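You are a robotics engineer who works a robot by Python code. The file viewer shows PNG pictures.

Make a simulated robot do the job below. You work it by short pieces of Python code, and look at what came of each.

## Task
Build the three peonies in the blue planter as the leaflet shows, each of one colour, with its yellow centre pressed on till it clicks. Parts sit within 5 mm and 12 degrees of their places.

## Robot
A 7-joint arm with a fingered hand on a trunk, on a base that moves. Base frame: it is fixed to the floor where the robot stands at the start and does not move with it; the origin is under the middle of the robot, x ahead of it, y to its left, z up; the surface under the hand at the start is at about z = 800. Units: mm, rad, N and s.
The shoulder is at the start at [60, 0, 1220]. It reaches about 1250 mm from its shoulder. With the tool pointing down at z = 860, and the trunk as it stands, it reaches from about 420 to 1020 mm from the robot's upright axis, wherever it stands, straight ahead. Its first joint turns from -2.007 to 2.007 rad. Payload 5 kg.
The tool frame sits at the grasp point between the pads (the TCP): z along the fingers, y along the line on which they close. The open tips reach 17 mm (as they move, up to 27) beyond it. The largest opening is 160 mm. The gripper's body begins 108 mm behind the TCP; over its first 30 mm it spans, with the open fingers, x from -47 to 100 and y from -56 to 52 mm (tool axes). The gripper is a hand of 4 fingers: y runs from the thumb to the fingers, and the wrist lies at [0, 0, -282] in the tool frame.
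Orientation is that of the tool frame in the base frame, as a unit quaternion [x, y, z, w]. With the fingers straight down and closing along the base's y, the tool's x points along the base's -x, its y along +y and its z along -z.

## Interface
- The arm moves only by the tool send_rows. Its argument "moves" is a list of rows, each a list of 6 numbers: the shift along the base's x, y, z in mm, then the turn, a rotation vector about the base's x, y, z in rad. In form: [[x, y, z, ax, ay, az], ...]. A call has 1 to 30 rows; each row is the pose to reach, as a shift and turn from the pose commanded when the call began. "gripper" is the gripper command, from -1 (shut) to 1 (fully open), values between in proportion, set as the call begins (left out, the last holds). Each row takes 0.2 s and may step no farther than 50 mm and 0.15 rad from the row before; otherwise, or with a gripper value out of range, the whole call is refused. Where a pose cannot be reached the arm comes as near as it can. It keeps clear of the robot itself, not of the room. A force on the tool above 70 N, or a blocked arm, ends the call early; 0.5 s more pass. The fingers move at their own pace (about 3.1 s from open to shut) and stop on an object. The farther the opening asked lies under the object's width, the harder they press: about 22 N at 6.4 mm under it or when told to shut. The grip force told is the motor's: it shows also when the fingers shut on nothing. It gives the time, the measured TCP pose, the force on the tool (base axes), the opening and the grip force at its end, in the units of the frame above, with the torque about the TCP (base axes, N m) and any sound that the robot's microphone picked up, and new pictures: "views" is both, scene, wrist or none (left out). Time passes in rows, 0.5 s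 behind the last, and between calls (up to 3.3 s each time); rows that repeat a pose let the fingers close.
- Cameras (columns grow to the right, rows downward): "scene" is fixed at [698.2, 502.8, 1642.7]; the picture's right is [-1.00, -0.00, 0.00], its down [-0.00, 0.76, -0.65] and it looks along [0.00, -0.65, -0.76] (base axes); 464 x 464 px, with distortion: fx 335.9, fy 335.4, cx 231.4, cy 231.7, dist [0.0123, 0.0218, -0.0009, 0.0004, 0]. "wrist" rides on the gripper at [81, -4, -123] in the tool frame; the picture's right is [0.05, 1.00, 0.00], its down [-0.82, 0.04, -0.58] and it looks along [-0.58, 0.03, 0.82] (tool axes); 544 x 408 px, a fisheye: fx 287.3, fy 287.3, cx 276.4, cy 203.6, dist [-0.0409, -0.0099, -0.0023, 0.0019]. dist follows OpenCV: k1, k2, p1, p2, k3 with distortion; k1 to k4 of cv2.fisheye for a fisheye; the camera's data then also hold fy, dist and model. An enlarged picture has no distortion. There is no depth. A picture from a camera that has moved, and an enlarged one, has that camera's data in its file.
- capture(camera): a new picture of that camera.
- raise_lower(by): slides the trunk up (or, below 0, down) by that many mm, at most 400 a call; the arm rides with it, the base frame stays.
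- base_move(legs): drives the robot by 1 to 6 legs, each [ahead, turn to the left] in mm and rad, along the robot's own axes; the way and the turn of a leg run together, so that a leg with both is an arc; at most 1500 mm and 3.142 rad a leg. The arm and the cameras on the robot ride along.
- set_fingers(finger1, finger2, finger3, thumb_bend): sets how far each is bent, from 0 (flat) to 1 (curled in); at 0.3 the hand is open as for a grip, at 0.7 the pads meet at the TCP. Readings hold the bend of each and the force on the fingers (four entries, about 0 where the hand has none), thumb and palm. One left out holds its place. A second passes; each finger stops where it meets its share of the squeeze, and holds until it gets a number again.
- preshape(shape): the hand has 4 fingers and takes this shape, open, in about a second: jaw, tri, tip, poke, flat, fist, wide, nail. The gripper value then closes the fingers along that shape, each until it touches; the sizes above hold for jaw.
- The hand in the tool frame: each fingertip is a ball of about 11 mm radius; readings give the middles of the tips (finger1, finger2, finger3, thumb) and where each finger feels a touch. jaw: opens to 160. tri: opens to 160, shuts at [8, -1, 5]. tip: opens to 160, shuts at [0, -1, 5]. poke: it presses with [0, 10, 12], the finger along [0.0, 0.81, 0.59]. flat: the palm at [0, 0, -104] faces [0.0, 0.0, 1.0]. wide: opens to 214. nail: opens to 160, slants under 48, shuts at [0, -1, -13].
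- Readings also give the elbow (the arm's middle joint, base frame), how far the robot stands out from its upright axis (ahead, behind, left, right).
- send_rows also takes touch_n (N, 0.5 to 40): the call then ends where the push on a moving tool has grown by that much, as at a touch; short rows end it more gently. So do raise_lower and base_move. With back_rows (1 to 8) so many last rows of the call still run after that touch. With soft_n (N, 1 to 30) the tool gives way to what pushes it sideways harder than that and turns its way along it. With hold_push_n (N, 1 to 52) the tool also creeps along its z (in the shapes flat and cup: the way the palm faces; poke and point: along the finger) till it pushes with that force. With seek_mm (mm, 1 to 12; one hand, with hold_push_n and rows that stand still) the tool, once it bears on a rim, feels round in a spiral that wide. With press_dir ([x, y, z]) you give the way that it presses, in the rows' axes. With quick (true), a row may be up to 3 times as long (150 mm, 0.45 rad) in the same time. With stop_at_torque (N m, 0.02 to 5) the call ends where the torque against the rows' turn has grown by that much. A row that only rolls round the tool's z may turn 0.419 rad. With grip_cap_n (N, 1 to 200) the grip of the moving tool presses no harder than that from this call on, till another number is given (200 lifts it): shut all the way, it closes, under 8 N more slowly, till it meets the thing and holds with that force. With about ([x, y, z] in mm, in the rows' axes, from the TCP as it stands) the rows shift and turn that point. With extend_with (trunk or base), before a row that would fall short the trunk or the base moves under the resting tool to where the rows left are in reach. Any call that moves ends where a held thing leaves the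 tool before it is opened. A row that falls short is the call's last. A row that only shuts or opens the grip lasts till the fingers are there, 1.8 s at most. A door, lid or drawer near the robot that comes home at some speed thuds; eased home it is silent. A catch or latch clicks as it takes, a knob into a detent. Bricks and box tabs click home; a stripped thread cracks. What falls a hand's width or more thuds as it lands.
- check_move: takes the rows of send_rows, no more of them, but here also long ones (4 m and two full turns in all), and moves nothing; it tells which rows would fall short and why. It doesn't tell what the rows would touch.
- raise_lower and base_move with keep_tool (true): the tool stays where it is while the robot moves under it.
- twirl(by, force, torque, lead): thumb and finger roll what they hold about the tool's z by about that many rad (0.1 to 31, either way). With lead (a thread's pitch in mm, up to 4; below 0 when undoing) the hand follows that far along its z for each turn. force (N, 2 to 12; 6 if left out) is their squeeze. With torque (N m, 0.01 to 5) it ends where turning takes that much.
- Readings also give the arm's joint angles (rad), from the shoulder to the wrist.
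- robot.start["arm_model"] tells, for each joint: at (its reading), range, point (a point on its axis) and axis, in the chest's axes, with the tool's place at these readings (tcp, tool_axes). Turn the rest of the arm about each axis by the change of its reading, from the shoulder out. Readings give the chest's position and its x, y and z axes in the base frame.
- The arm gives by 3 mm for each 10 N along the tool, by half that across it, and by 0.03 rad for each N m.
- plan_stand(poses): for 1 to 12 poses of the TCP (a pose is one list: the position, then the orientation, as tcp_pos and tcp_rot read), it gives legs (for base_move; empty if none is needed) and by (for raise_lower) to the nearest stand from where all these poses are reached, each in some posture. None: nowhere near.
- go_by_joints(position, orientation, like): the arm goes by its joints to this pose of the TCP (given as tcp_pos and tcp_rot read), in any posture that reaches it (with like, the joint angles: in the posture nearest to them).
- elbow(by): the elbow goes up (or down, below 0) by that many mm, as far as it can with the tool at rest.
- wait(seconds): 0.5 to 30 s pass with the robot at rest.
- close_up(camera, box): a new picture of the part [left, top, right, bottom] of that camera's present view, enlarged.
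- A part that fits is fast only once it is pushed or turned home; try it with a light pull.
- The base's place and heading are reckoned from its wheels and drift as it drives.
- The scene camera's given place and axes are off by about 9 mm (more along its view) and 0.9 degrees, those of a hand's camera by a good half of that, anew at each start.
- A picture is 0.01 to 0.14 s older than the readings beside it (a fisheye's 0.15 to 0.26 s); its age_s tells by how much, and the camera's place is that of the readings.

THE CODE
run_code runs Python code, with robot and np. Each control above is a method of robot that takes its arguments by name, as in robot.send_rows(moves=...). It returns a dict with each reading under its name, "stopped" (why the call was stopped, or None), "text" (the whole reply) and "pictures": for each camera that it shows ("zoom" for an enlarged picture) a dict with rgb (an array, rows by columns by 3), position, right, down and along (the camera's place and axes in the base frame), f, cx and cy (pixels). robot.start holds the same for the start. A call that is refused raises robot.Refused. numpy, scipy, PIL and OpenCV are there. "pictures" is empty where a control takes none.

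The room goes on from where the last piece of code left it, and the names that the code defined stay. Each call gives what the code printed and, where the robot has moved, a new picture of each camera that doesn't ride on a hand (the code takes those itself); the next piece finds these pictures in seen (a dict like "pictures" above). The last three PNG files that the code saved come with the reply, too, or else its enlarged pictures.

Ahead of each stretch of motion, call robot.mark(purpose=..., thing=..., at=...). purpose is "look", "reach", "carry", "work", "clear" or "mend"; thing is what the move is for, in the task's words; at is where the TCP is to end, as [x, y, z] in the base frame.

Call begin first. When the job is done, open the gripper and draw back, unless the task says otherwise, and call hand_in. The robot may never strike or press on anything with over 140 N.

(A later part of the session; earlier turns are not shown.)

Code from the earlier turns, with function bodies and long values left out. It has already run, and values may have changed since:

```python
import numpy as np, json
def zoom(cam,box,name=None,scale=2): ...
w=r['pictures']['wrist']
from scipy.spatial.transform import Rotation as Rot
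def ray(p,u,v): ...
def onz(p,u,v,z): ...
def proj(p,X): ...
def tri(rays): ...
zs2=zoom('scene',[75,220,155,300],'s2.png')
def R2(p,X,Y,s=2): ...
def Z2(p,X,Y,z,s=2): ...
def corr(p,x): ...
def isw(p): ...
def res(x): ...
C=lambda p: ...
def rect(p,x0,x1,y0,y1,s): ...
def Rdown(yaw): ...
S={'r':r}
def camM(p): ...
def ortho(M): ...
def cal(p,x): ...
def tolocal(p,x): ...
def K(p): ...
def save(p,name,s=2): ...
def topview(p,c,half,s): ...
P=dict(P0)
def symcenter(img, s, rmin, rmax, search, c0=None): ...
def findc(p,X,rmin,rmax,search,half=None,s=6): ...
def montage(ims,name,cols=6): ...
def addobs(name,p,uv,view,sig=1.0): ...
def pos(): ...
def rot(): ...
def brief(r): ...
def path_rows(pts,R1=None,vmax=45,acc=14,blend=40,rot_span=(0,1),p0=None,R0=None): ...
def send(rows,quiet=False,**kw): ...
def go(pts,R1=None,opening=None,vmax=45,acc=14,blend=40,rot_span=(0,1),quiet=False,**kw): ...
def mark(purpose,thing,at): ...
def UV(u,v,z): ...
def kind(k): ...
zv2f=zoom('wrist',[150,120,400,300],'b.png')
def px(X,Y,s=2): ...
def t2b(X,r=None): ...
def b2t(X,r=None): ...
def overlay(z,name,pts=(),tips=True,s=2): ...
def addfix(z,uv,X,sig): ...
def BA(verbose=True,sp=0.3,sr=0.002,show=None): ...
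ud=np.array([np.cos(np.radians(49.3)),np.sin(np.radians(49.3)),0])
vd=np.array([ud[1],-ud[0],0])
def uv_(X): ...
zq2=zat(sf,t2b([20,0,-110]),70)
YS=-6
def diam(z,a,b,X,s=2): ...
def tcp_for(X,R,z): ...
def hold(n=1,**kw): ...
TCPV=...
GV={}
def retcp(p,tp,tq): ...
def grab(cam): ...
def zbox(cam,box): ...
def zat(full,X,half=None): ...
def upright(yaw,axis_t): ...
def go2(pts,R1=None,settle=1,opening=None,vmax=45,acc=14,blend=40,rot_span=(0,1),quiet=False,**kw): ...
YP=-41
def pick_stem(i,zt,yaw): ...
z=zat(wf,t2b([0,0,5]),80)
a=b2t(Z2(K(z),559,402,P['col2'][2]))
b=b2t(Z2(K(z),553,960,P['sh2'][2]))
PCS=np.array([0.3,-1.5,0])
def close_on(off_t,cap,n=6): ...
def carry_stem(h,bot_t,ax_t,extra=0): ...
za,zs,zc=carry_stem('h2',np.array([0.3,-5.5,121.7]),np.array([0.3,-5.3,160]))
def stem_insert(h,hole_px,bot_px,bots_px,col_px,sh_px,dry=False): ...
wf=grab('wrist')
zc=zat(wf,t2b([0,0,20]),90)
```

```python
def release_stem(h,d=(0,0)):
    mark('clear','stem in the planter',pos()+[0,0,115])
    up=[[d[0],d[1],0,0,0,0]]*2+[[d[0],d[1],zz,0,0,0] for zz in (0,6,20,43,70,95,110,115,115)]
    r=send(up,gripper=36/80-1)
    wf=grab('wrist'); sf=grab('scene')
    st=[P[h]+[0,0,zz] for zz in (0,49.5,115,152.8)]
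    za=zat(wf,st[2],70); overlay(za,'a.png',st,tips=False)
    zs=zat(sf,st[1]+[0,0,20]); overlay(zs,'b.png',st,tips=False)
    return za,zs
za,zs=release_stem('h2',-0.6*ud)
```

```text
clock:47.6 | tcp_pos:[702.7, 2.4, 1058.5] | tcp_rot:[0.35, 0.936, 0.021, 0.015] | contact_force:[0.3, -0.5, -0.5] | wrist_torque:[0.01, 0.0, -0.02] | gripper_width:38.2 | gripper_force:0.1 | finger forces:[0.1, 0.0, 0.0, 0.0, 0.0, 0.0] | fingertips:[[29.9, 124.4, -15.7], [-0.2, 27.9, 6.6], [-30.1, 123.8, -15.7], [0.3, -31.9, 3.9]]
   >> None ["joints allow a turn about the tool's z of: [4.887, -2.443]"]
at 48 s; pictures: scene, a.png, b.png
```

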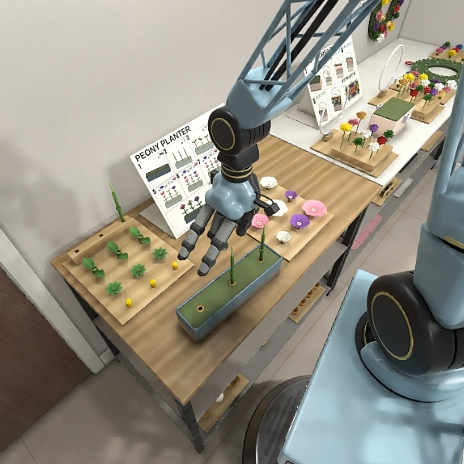

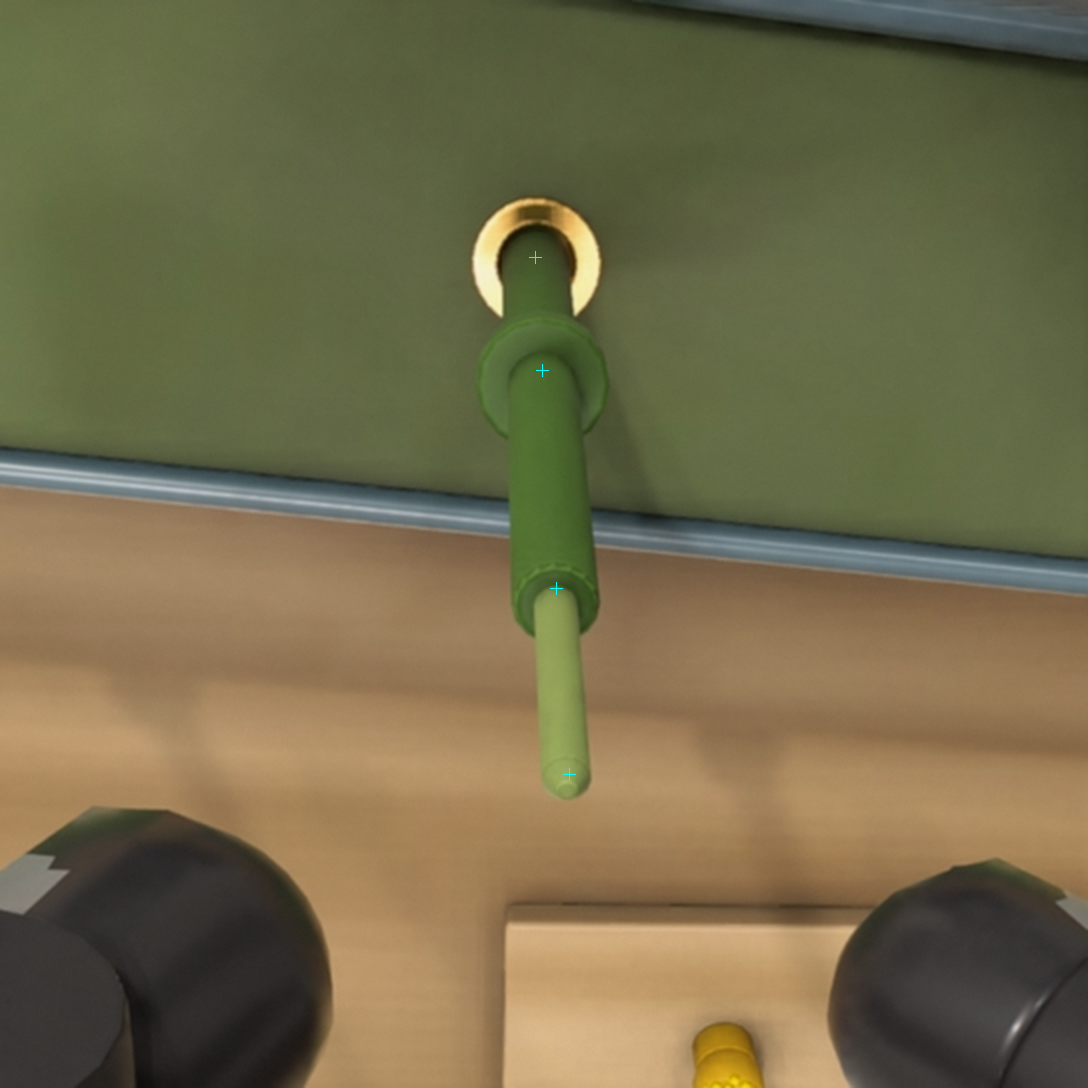

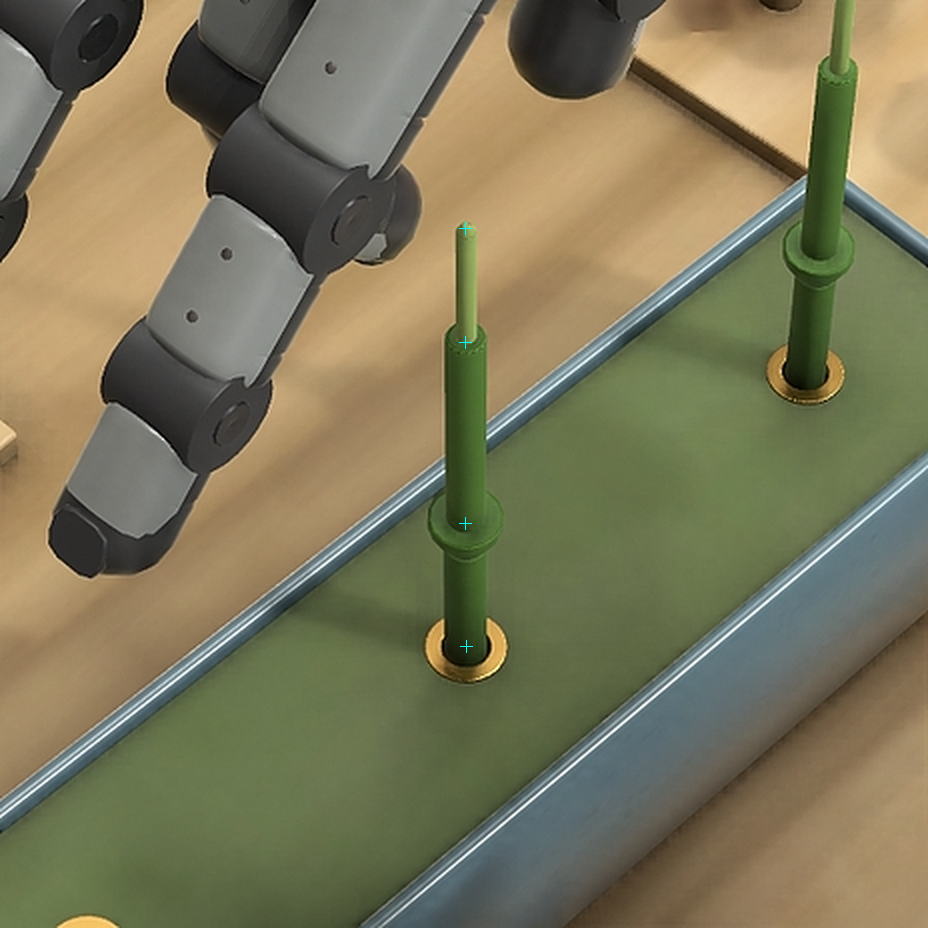

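```python
g=pick_stem(3,961,0)
wf=grab('wrist'); z=zat(wf,t2b([0,0,5]),80); overlay(z,'a.png',[P[k] for k in('pin3','sh3','col3','sq3')])
```

```text
clock:51.0 | tcp_pos:[1065.8, -243.1, 960.8] | tcp_rot:[-0.001, 1.0, 0.0, -0.005] | contact_force:[-0.3, 0.8, 0.5] | wrist_torque:[0.02, -0.01, -0.03] | gripper_width:38.2 | gripper_force:0.0 | finger forces:[0.1, 0.1, 0.1, 0.1, 0.0, 0.0] | fingertips:[[29.9, 124.4, -15.7], [-0.2, 27.9, 6.6], [-30.1, 123.8, -15.7], [0.3, -31.9, 3.9]]
   >> None ["joints allow a turn about the tool's z of: [5.76, -1.222]"]
stem in tool [-1.08 -0.4  20.96]
at 51 s; pictures: scene, a.png
```

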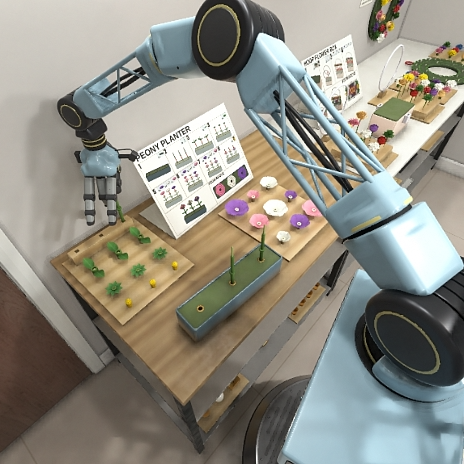

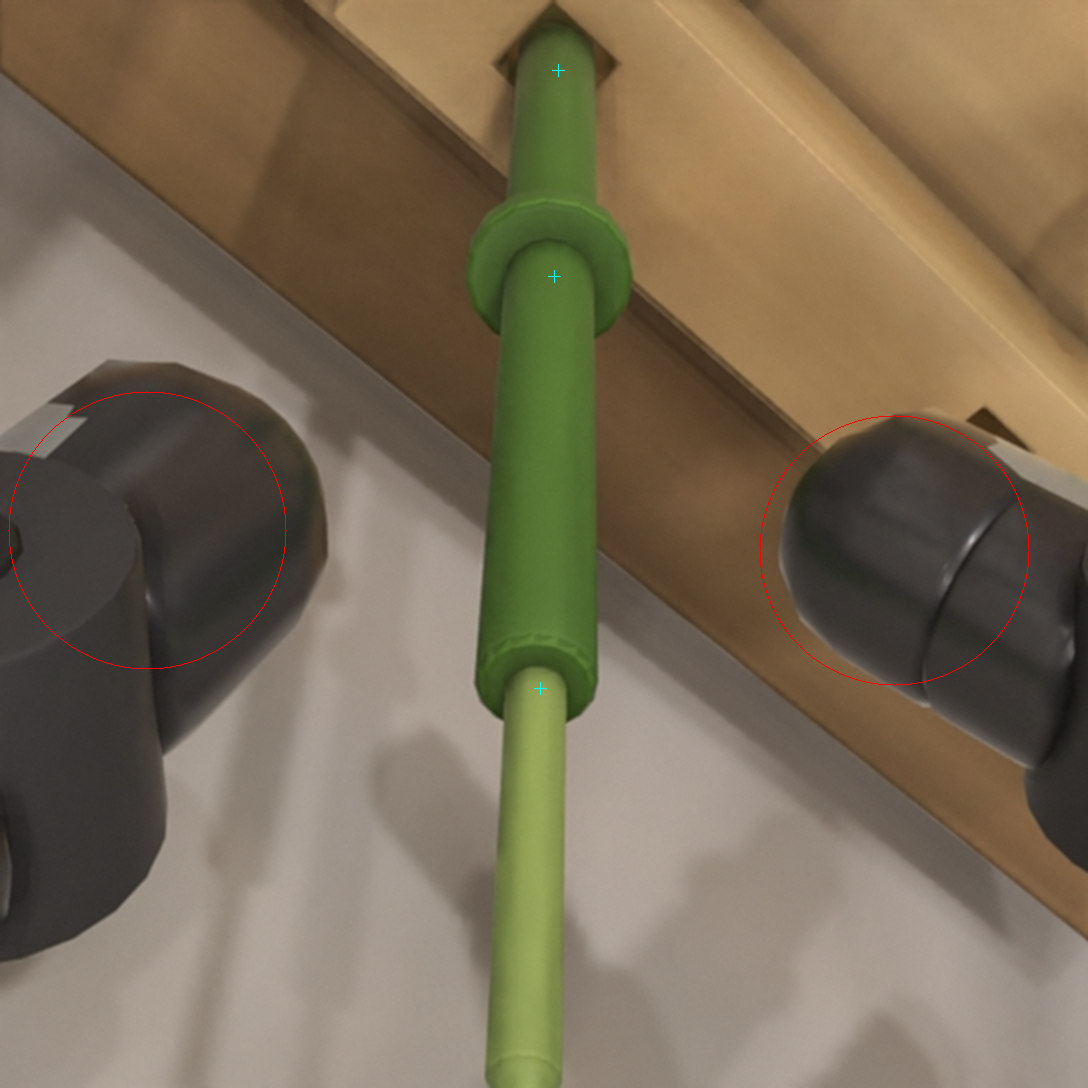

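```python
a=b2t(Z2(K(z),550,272,P['col3'][2])); b=b2t(Z2(K(z),536,683,P['sh3'][2])); print(a,b)
r=close_on(0.25*a+0.75*b-np.array([0.3,-1.0,0]),12)
assert S['r']['gripper_force']>5 and 3<S['r']['gripper_width']<10
za,zs,zc=carry_stem('h1',np.array([0,-7.5,148.2]),np.array([0,-7.0,160]))
```

```text
[-0.87 -0.74 53.91] [ -0.36  -0.88 -11.98]
clock:54.1 | tcp_pos:[1066.1, -242.8, 960.3] | tcp_rot:[-0.001, 1.0, 0.001, -0.004] | contact_force:[-0.2, 0.4, 0.8] | wrist_torque:[0.02, 0.01, 0.04] | gripper_width:2.6 | gripper_force:11.6 | finger forces:[0.0, 11.2, 0.0, 0.0, 11.2, 0.0] | fingertips:[[29.9, 97.2, 3.7], [0.7, 11.4, 6.0], [-30.1, 97.7, 3.9], [0.1, -15.6, 3.9]]
   >> None ['mean force: [0.02, 0.26, -0.03]', 'touch: [-, [0.1, 3.6, 6.5], -, [0.1, -6.0, 4.1]]', "joints allow a turn about the tool's z of: [5.76, -1.222]"]
Traceback (most recent call last):
  File "code43", line 4, in <module>
    assert S['r']['gripper_force']>5 and 3<S['r']['gripper_width']<10
           ^^^^^^^^^^^^^^^^^^^^^^^^^^^^^^^^^^^^^^^^^^^^^^^^^^^^^^^^^^
AssertionError
at 54 s; pictures: scene
```

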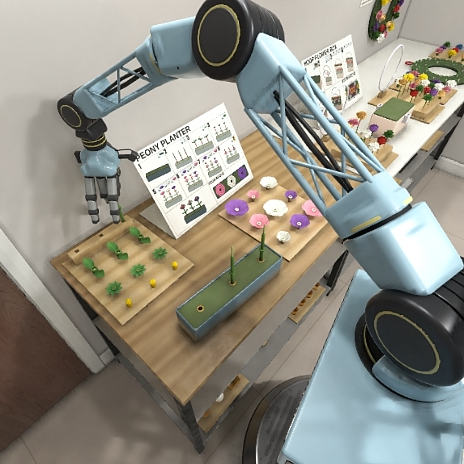

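```python
za,zs,zc=carry_stem('h1',np.array([0,-7.5,148.2]),np.array([0,-7.0,160]))
```

```text
clock:57.6 | tcp_pos:[785.7, 86.3, 1028.9] | tcp_rot:[0.351, 0.936, 0.017, 0.01] | contact_force:[0.7, 0.0, 0.0] | wrist_torque:[0.01, 0.02, 0.0] | gripper_width:3.1 | gripper_force:12.2 | finger forces:[0.0, 11.0, 0.0, 0.1, 11.0, 0.1] | fingertips:[[30.4, 95.1, 3.6], [0.7, 11.4, 6.0], [-30.1, 97.7, 3.9], [-0.1, -15.0, 4.0]]
   >> None ['mean force: [-0.13, 0.1, -0.18]', 'touch: [-, [0.4, 2.2, 6.1], -, [0.2, -4.8, 4.6]]', "joints allow a turn about the tool's z of: [5.411, -2.793]"]
at 58 s; pictures: scene, a.png, b.png, c.png
```

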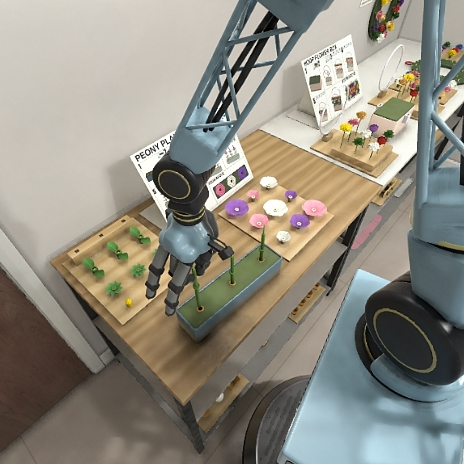

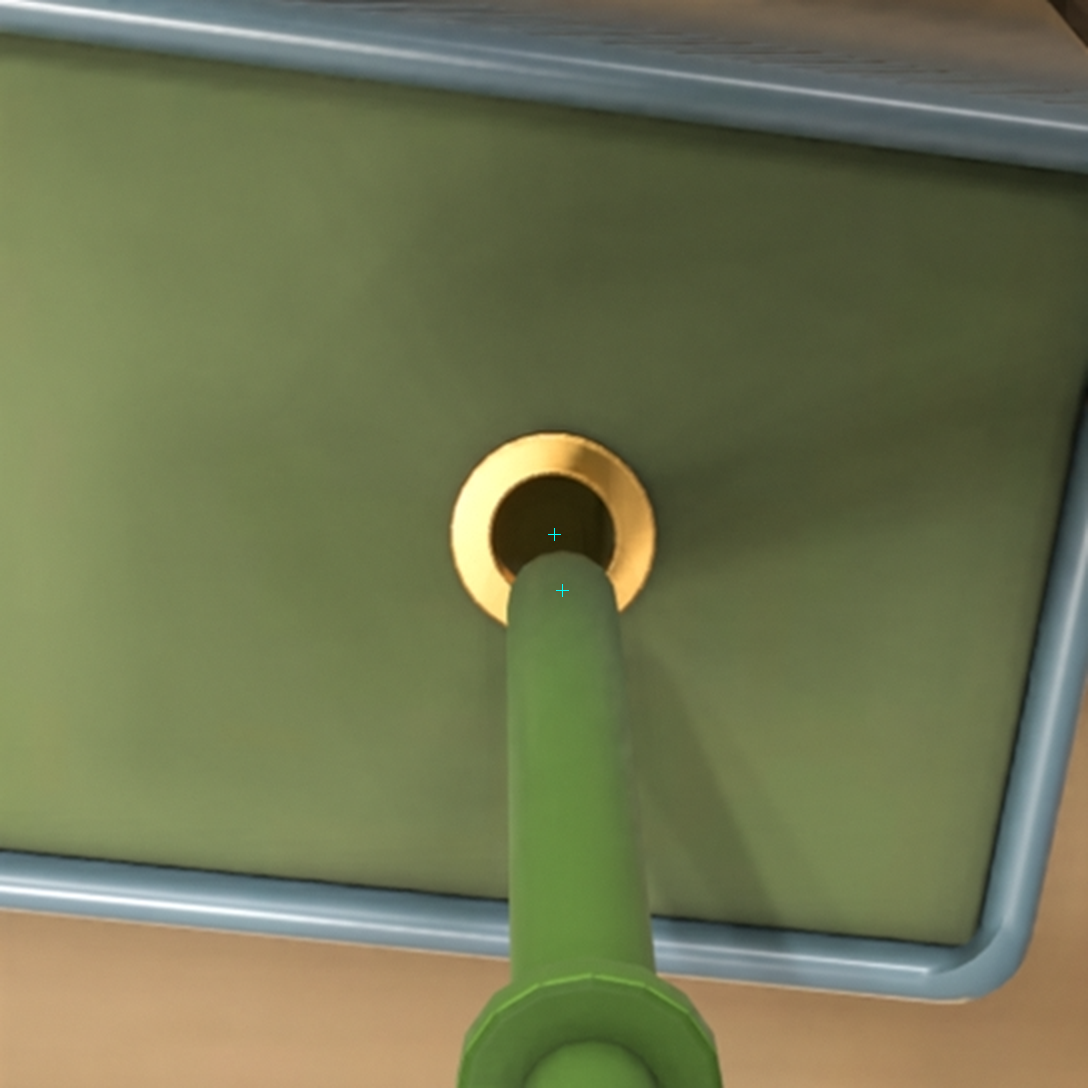

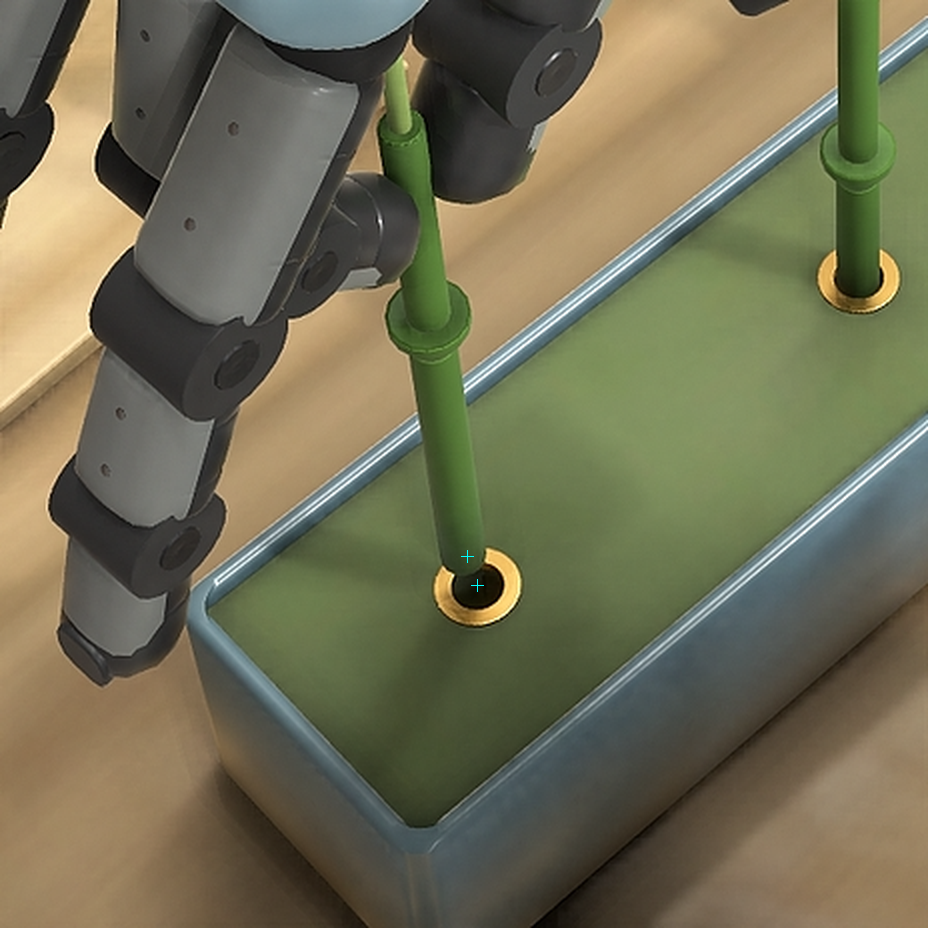

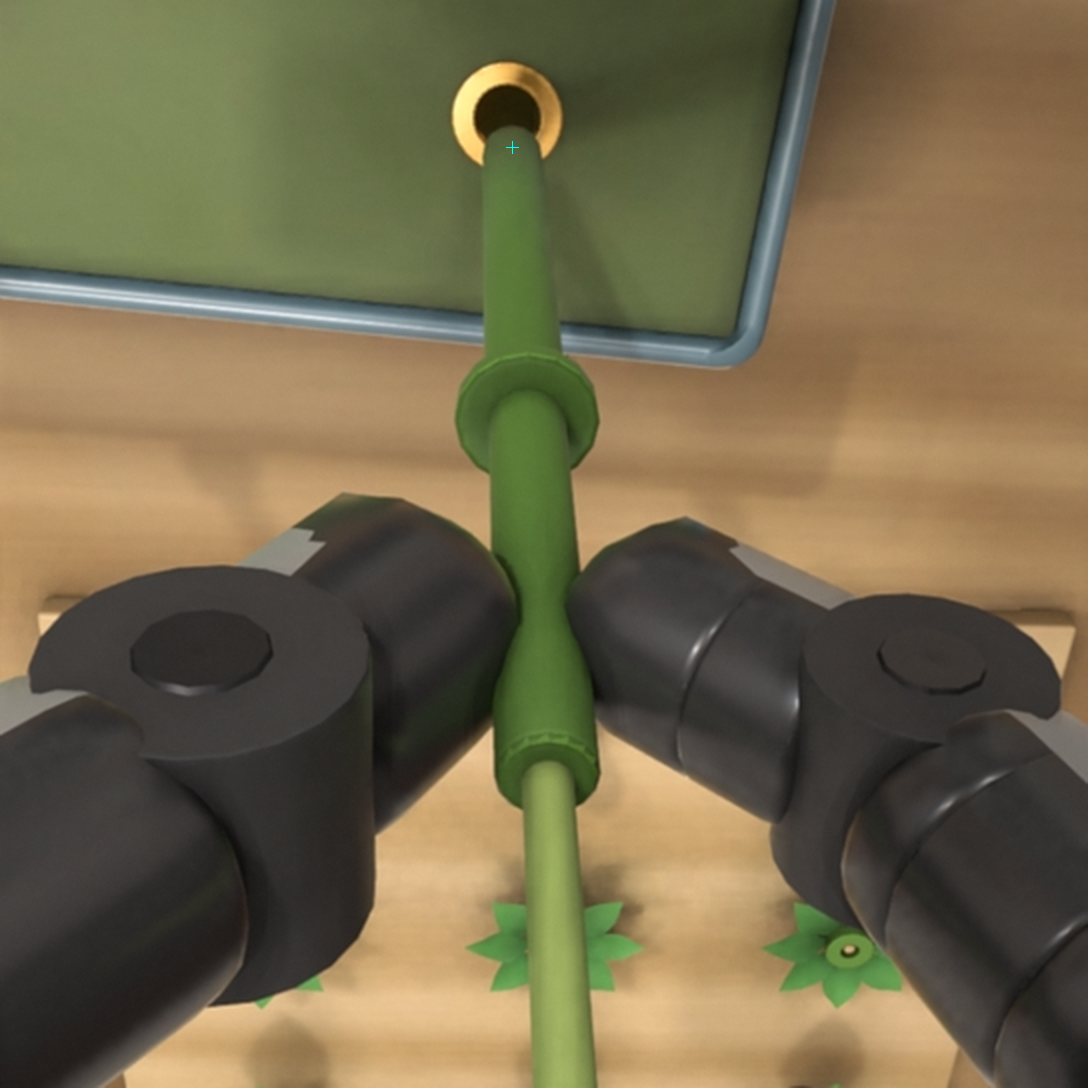

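```python
def stem_insert(h,hole_px,bot_px,bots_px,col_px,sh_px,ex=0,dry=False):
    Hh=Z2(K(za),*hole_px,P[h][2]); zt=pos()[2]-ex
    Bw=Z2(K(za),*bot_px,zt-121.7); Bs=Z2(K(zs),*bots_px,zt-121.7); Cw=Z2(K(zc),*col_px,zt-27.5); Sw=Z2(K(zc),*sh_px,zt+38)
    print('pose err',Hh-P[h],'wrist off',Hh-Bw,'scene off',P[h]-Bs)
    ax=(Sw-Bw)/np.linalg.norm(Sw-Bw); print('lean deg',np.degrees(ax[:2]),'col-bot',Cw-Bw)
    rv=np.cross(ax,[0,0,1.]); Rc=Rot.from_rotvec(rv)
    d=(Hh-Bw)*0.7+(P[h]-Bs)*0.3; d[2]=0
    v=Bw-pos(); d=d-(Rc.apply(v)-v); d[2]=0; print('shift',d,'turn',rv)
    if dry: return
    rows=[[d[0]*.6,d[1]*.6,-1.5,*(rv*.6)],[d[0],d[1],-4,*rv]]+[[d[0],d[1],-zz,*rv] for zz in np.arange(8,70,4.5)]
    return send(rows,touch_n=3.5)
addobs('h1',za,px(553,535),'v6',1.5)
r=stem_insert('h1',(553,535),(562,605),(463,557),(527,418),(547,773),ex=26.3)
wf=grab('wrist'); sf=grab('scene')
zc=zat(wf,t2b([0,0,20]),90); overlay(zc,'a.png',[P['h1']+[0,0,zz] for zz in (0,50.4,115.9)],tips=False)
```

```text
pose err [ 0.04 -0.09  0.  ] wrist off [ -2.13   0.8  -13.03] scene off [ -2.07  -0.46 -13.03]
lean deg [0.08 0.7 ] col-bot [ 0.39  0.95 94.2 ]
shift [-2.31 -1.39  0.  ] turn [ 0.01 -0.    0.  ]
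clock:61.4 | tcp_pos:[783.6, 84.1, 971.4] | tcp_rot:[0.351, 0.936, 0.022, 0.007] | contact_force:[-0.1, -1.5, 1.0] | wrist_torque:[0.01, 0.02, -0.01] | gripper_width:3.1 | gripper_force:12.3 | finger forces:[0.0, 12.6, 0.0, 0.0, 12.3, 0.1] | fingertips:[[30.4, 95.1, 3.6], [0.7, 11.4, 6.0], [-30.1, 97.7, 3.9], [-0.1, -15.0, 4.0]]
   >> stopped in row 16: the force on the tool changed by as much as was asked; the commanded pose now lies on the row's line, as far along as the tool got ['touch: [-, [0.0, 2.8, 5.9], -, [-0.5, -4.9, 3.0]]', "joints allow a turn about the tool's z of: [5.585, -2.793]", "stopped in row 16: the force on the tool changed by as much as was asked; the commanded pose now lies on the row's line, as far along as the tool got"]
at 61 s; pictures: scene, a.png
```

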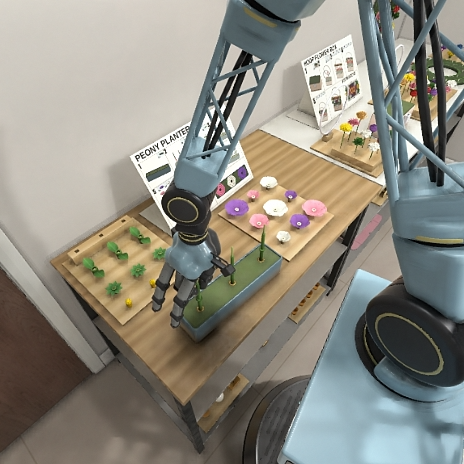

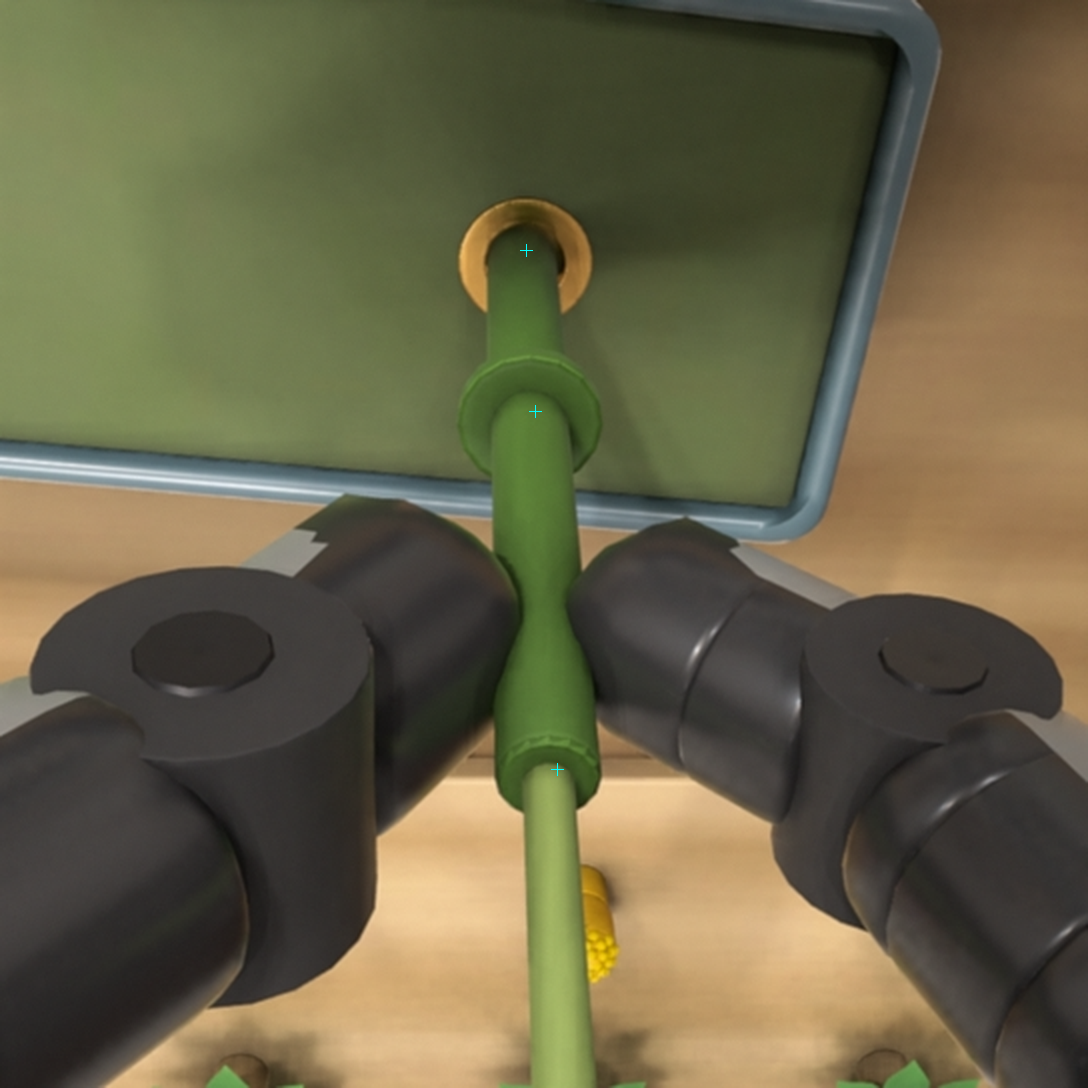

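```python
d=0.7*ud
mark('clear','third stem',pos()+[0,0,85])
r=send([[d[0],d[1],0,0,0,0]]*2+[[d[0],d[1],zz,0,0,0] for zz in (0,6,20,42,64,79,85)],gripper=36/80-1)
wf=grab('wrist'); sf=grab('scene')
st=[P['h1']+[0,0,zz] for zz in (0,50.4,115.9,153.6)]
za=zat(wf,st[2],70); overlay(za,'a.png',st,tips=False)
zs=zat(sf,st[1]+[0,0,20]); overlay(zs,'b.png',st,tips=False)
save(wf,'w.png')
# leaf tips from earlier pictures
zv2f=retcp(zv2f,*TCPV['v2'])
for a,b in [((632,81),(564,677)),((868,268),(600,501))]:
    X,e=tri([R2(K(zs2),*a),R2(K(zv2f),*b)]); print('leaf3 tip',X-P['leaf3'],np.round(e,2),np.degrees(np.arctan2(*(X-P['leaf3'])[[1,0]])))
zq2['cam']='scene'
wv2=retcp(dict(GV['v2'],cam='wrist'),*TCPV['v2']); wv2.update(f=287.3,fy=287.3,cx=276.4,cy=203.6,dist=w['dist'],model='fisheye')
rv2={'tcp_pos':TCPV['v2'][0],'tcp_rot':TCPV['v2'][1]}
for nm,a,b in [('thumb knuckle',(587,497),(180,515)),('thumb distal',(554,606),(329,411))]:
    X,e=tri([R2(K(zq2),*a),R2(K(wv2),*b)]); print(nm,b2t(X,rv2),e)
```

```text
clock:64.8 | tcp_pos:[783.9, 84.9, 1055.6] | tcp_rot:[0.35, 0.937, 0.024, 0.007] | contact_force:[-0.4, 0.0, 0.1] | wrist_torque:[-0.03, -0.03, 0.01] | gripper_width:34.8 | gripper_force:0.1 | finger forces:[0.0, 0.0, 0.1, 0.0, 0.1, 0.1] | fingertips:[[30.8, 125.2, -15.4], [-0.7, 28.2, 7.4], [-30.0, 123.9, -14.0], [0.2, -30.9, 4.0]]
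   >> None ["joints allow a turn about the tool's z of: [5.585, -2.793]"]
leaf3 tip [ 39.32 -33.25   6.14] [0.49 0.49] -40.21711159205631
leaf3 tip [-39.53  33.27   5.36] [0.25 0.25] 139.9152567686686
thumb knuckle [ 15.2  -66.82 -55.06] [0.37251029962556786, 0.3725102996258889]
thumb distal [ 11.96 -48.34 -15.97] [0.2713318083554808, 0.2713318083554632]
at 65 s; pictures: scene, a.png, b.png, w.png
```

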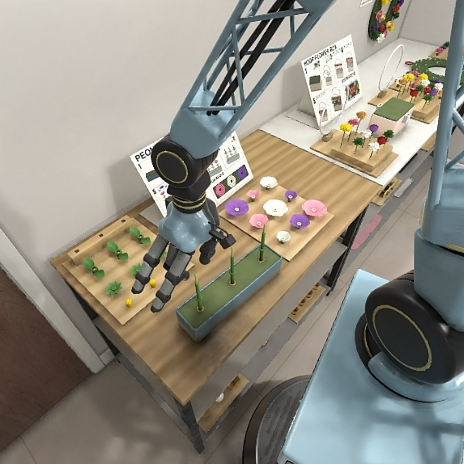

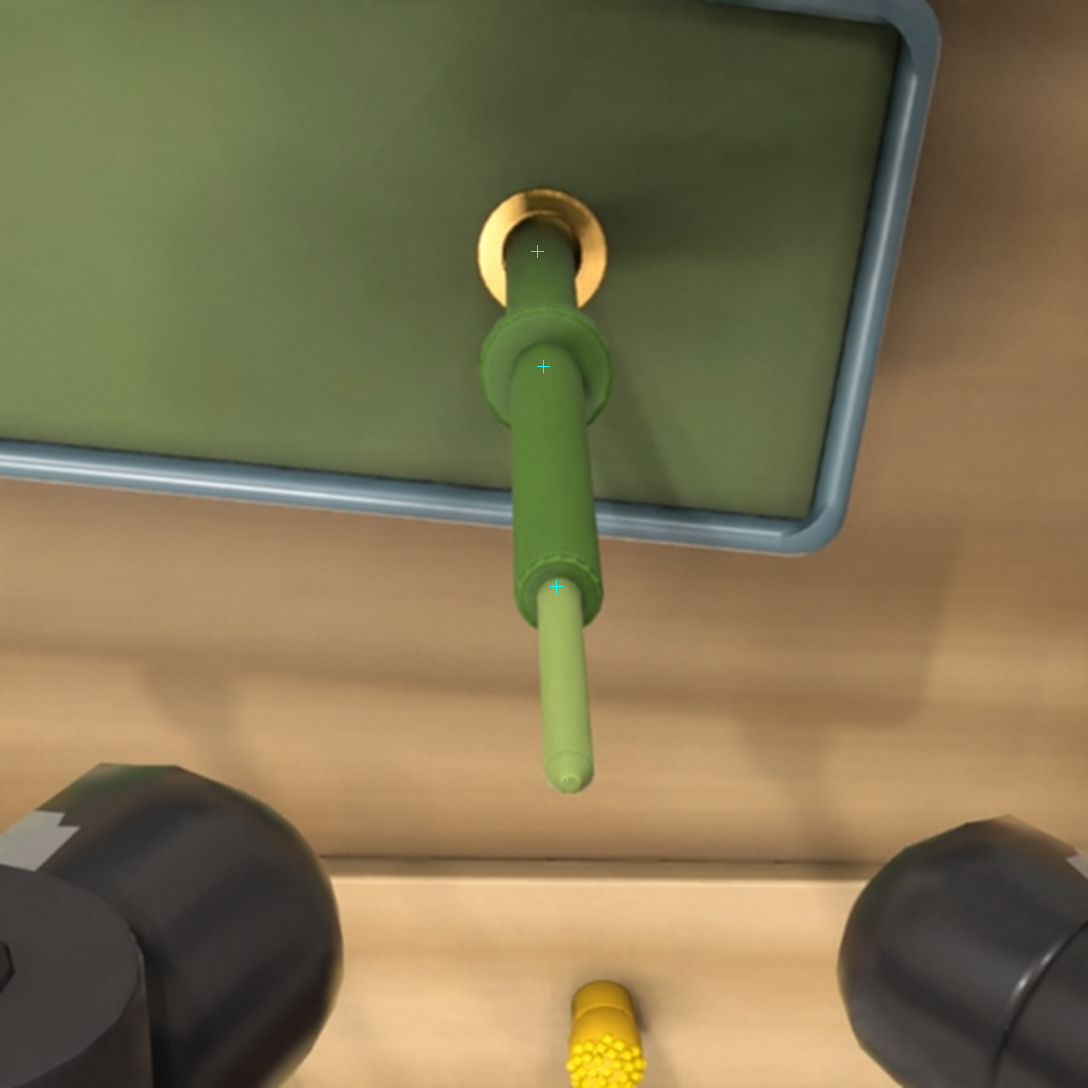

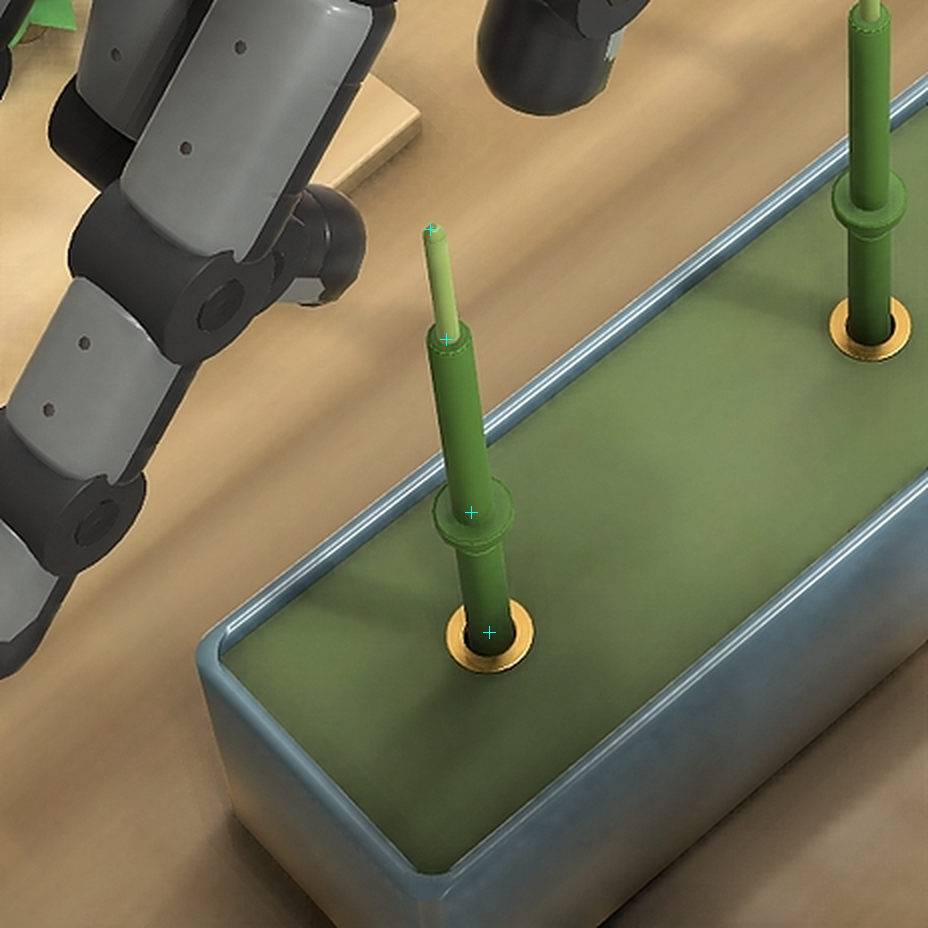

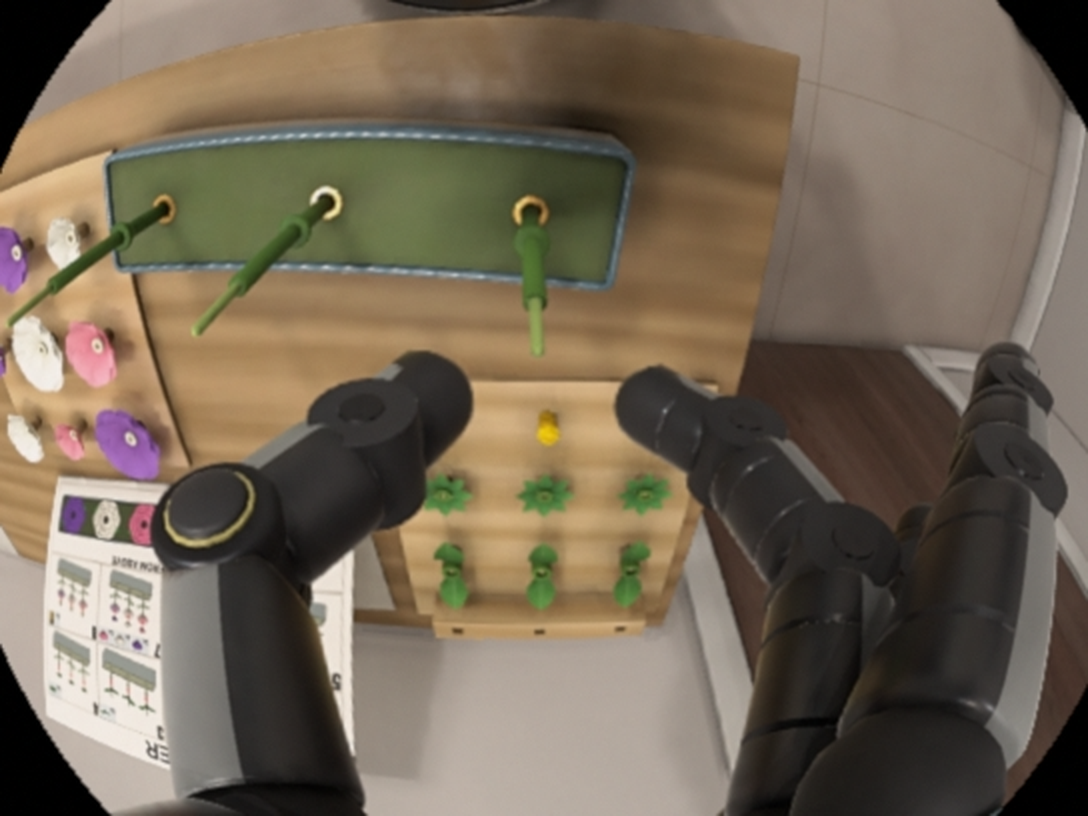

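```python
def grasp_pose(X,yaw,zc,width,pc=(0.2,-1.2,5.0),dz=2.2):
    R=upright(yaw,[0,-dz/(width+22),1]); c=np.array([X[0],X[1],zc])
    return c-R.apply(pc),R
YB=-40.2
g,Rg=grasp_pose(P['leaf1'],YB,828.5,19)
mark('reach','left leaf pair',g)
p=pos()
r=go2([p+90*vd+30*ud,g+[0,0,110]-10*vd,g+[0,0,50],g],Rg,blend=[60,60,20],rot_span=(0.1,0.7),settle=1,acc=11)
wf=grab('wrist'); z=zat(wf,P['leaf1'],90); overlay(z,'a.png',[P['leaf1']])
uv,Y,vis=findc(zat(wf,P['leaf1']),P['leaf1'],4,10.5,4); print(Y-P['leaf1'],b2t(Y))
```

```text
clock:68.2 | tcp_pos:[1112.9, -58.7, 833.4] | tcp_rot:[0.347, 0.938, 0.024, 0.01] | contact_force:[-0.5, 0.6, -0.6] | wrist_torque:[0.02, -0.01, 0.0] | gripper_width:34.8 | gripper_force:0.1 | finger forces:[0.1, 0.0, 0.1, 0.0, 0.0, 0.0] | fingertips:[[30.8, 125.2, -15.4], [-0.7, 28.2, 7.4], [-30.0, 123.9, -14.0], [0.2, -30.9, 4.0]]
   >> None ["joints allow a turn about the tool's z of: [5.061, -2.269]"]
[-0.   -0.12  0.  ] [-0.28 -0.36 -2.05]
at 68 s; pictures: scene, a.png
```

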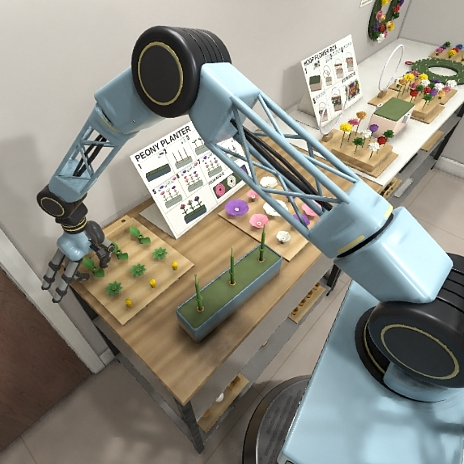

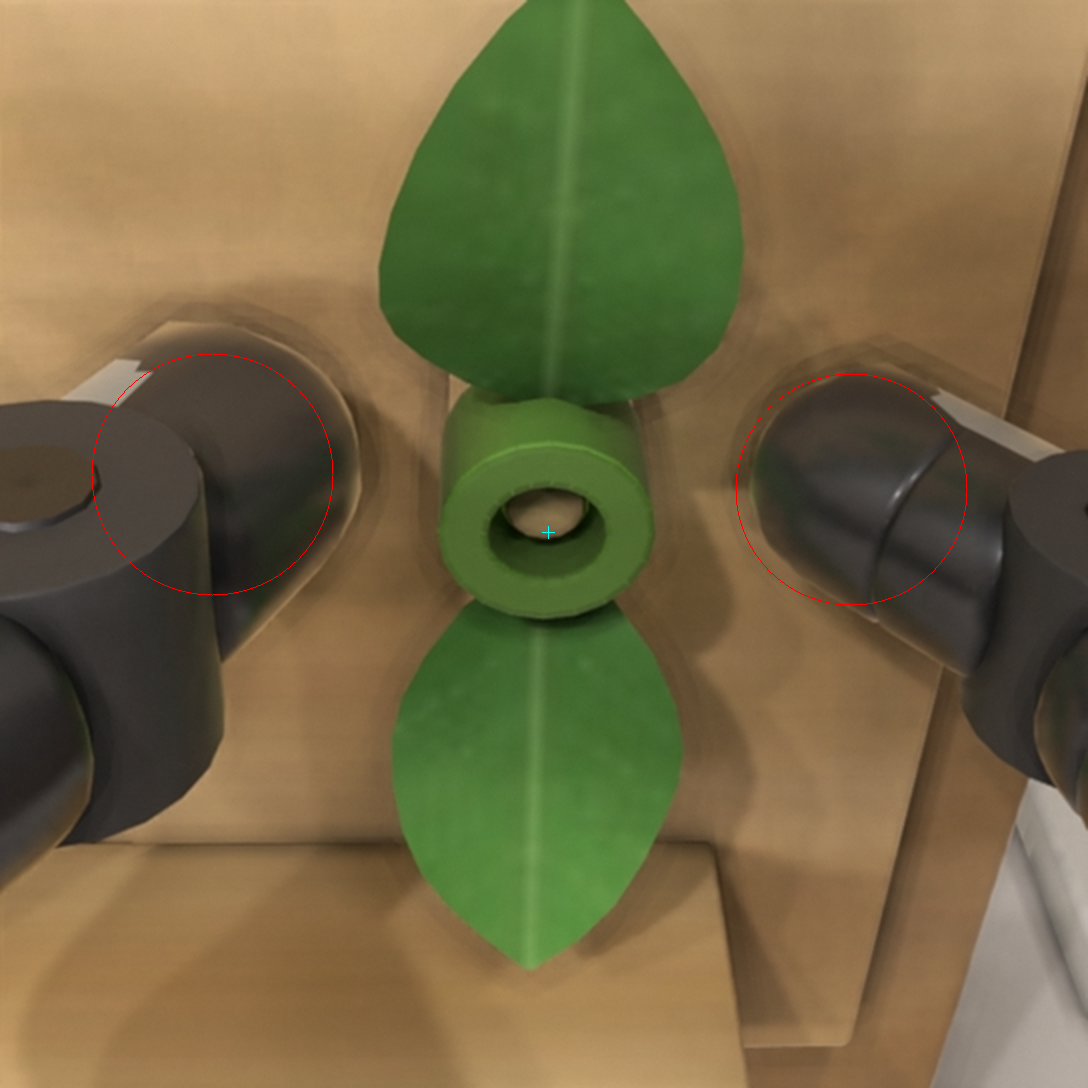

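```python
hub_t=b2t(Y)
r=close_on(hub_t-np.array([0.2,-0.6,0]),8,n=6)
wf=grab('wrist'); uv,Y2,vis=findc(zat(wf,P['leaf1']),P['leaf1'],4,10.5,4); hub_t=b2t(Y2); print(Y2-P['leaf1'],hub_t)
z=zat(wf,P['leaf1'],110); overlay(z,'a.png',[Y2],tips=False)
Rg=rot(); ax_t=Rg.inv().apply([0,0,-1.])
PIN={'h1':P['h1']+[-0.6,-0.1,153.6],'h2':P['h2']+[0,-0.3,153.6],'h3':P['h3']+[0.2,6.0,153.6]}
```

```text
clock:70.3 | tcp_pos:[1112.9, -58.9, 833.5] | tcp_rot:[0.347, 0.938, 0.024, 0.01] | contact_force:[0.0, 0.2, -0.8] | wrist_torque:[-0.02, -0.01, -0.01] | gripper_width:14.0 | gripper_force:8.0 | finger forces:[0.1, 7.5, 0.0, 0.0, 7.6, 0.0] | fingertips:[[30.2, 100.9, 2.6], [-0.5, 15.5, 6.2], [-29.7, 98.3, 2.8], [0.0, -20.9, 3.4]]
   >> None ['mean force: [-0.07, -0.01, 0.18]', 'touch: [-, [0.7, 8.0, 6.1], -, [1.4, -10.9, 5.5]]', "joints allow a turn about the tool's z of: [5.061, -2.269]"]
[-0.1   0.17  0.  ] [ 0.11 -0.06 -1.94]
at 70 s; pictures: scene, a.png
```

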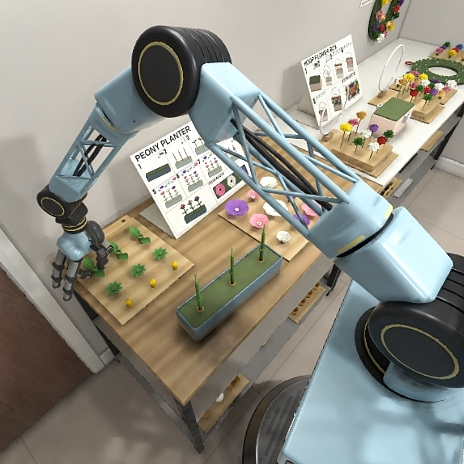

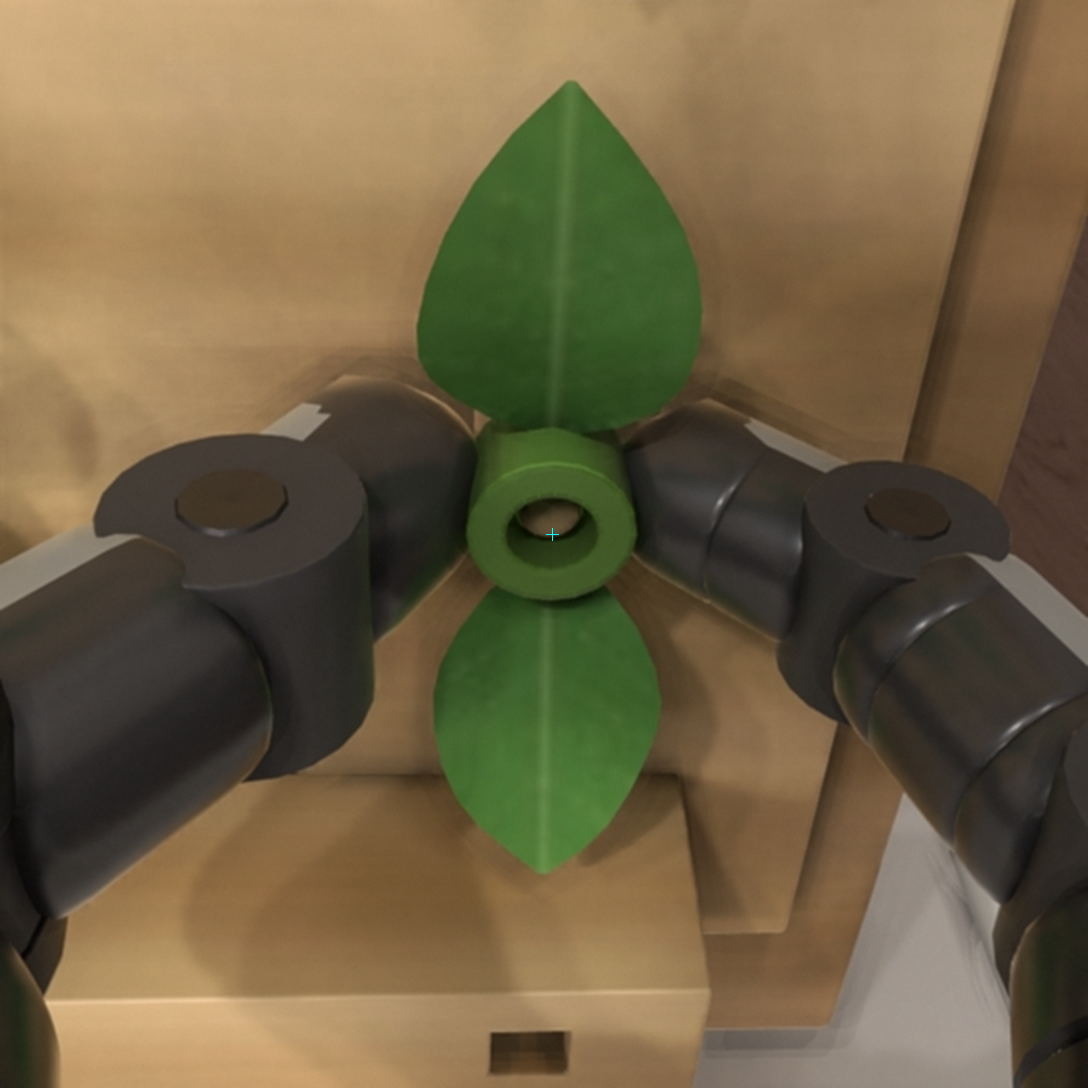

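```python
LEAFREF=dict(z={k:v for k,v in z.items() if k!='rgb'},hub=hub_t.copy(),tips=[b2t(Z2(K(z),571,80,841.6)),b2t(Z2(K(z),543,873,841.6))]); print(LEAFREF['tips'])
def carry_part(what,h,dyaw,hub_t,height,gap=6,via_back=70,lift=35,settle=2,R1=None):
    R1=R1 if R1 is not None else Rot.from_euler('z',dyaw,degrees=True)*rot()
    t=PIN[h]+[0,0,gap+height]-R1.apply(hub_t); p=pos()
    mark('carry',what,t)
    dirn=p-t; dirn[2]=0; dirn/=np.linalg.norm(dirn)
    pts=[p+[0,0,lift+45],t+dirn*via_back+[0,0,32],t+[0,0,18],t]
    return go2(pts,R1,blend=[45,60,16],rot_span=(0.12,0.85),acc=10,vmax=42,settle=settle)
r=carry_part('left leaf pair onto the left stem','h1',-69.9,hub_t,16)
print(r['joint angles'],r['elbow'])
wf=grab('wrist'); sf=grab('scene')
st=[PIN['h1']+[0,0,-zz] for zz in (0,37.7,103.2,153.6)]
za=zat(wf,t2b(hub_t),110); overlay(za,'a.png',st+[t2b(hub_t)]+[t2b(a) for a in LEAFREF['tips']],tips=False)
zs=zat(sf,PIN['h1']); overlay(zs,'b.png',st+[t2b(hub_t)]+[t2b(a) for a in LEAFREF['tips']],tips=False)
```

```text
[array([52.91, -0.74, -8.26]), array([-52.18,   1.23,  -7.94])]
clock:74.0 | tcp_pos:[785.2, 83.9, 1041.9] | tcp_rot:[0.819, 0.573, 0.015, 0.02] | contact_force:[0.4, -0.2, 0.2] | wrist_torque:[-0.02, 0.03, 0.02] | gripper_width:14.1 | gripper_force:7.8 | finger forces:[0.0, 7.2, 0.0, 0.0, 7.5, 0.0] | fingertips:[[29.7, 100.1, 3.0], [-0.5, 15.5, 6.2], [-30.1, 93.7, 3.8], [0.0, -20.9, 3.4]]
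   >> None ['mean force: [0.03, 0.22, -0.58]', 'touch: [-, [2.0, 7.2, 6.1], -, [0.8, -10.9, 5.7]]', "joints allow a turn about the tool's z of: [4.363, -4.014]"]
[0.108, 0.187, 0.127, 2.429, -0.035, 0.464, -0.119] [514.7, 217.6, 1703.6]
at 74 s; pictures: scene, a.png, b.png
```

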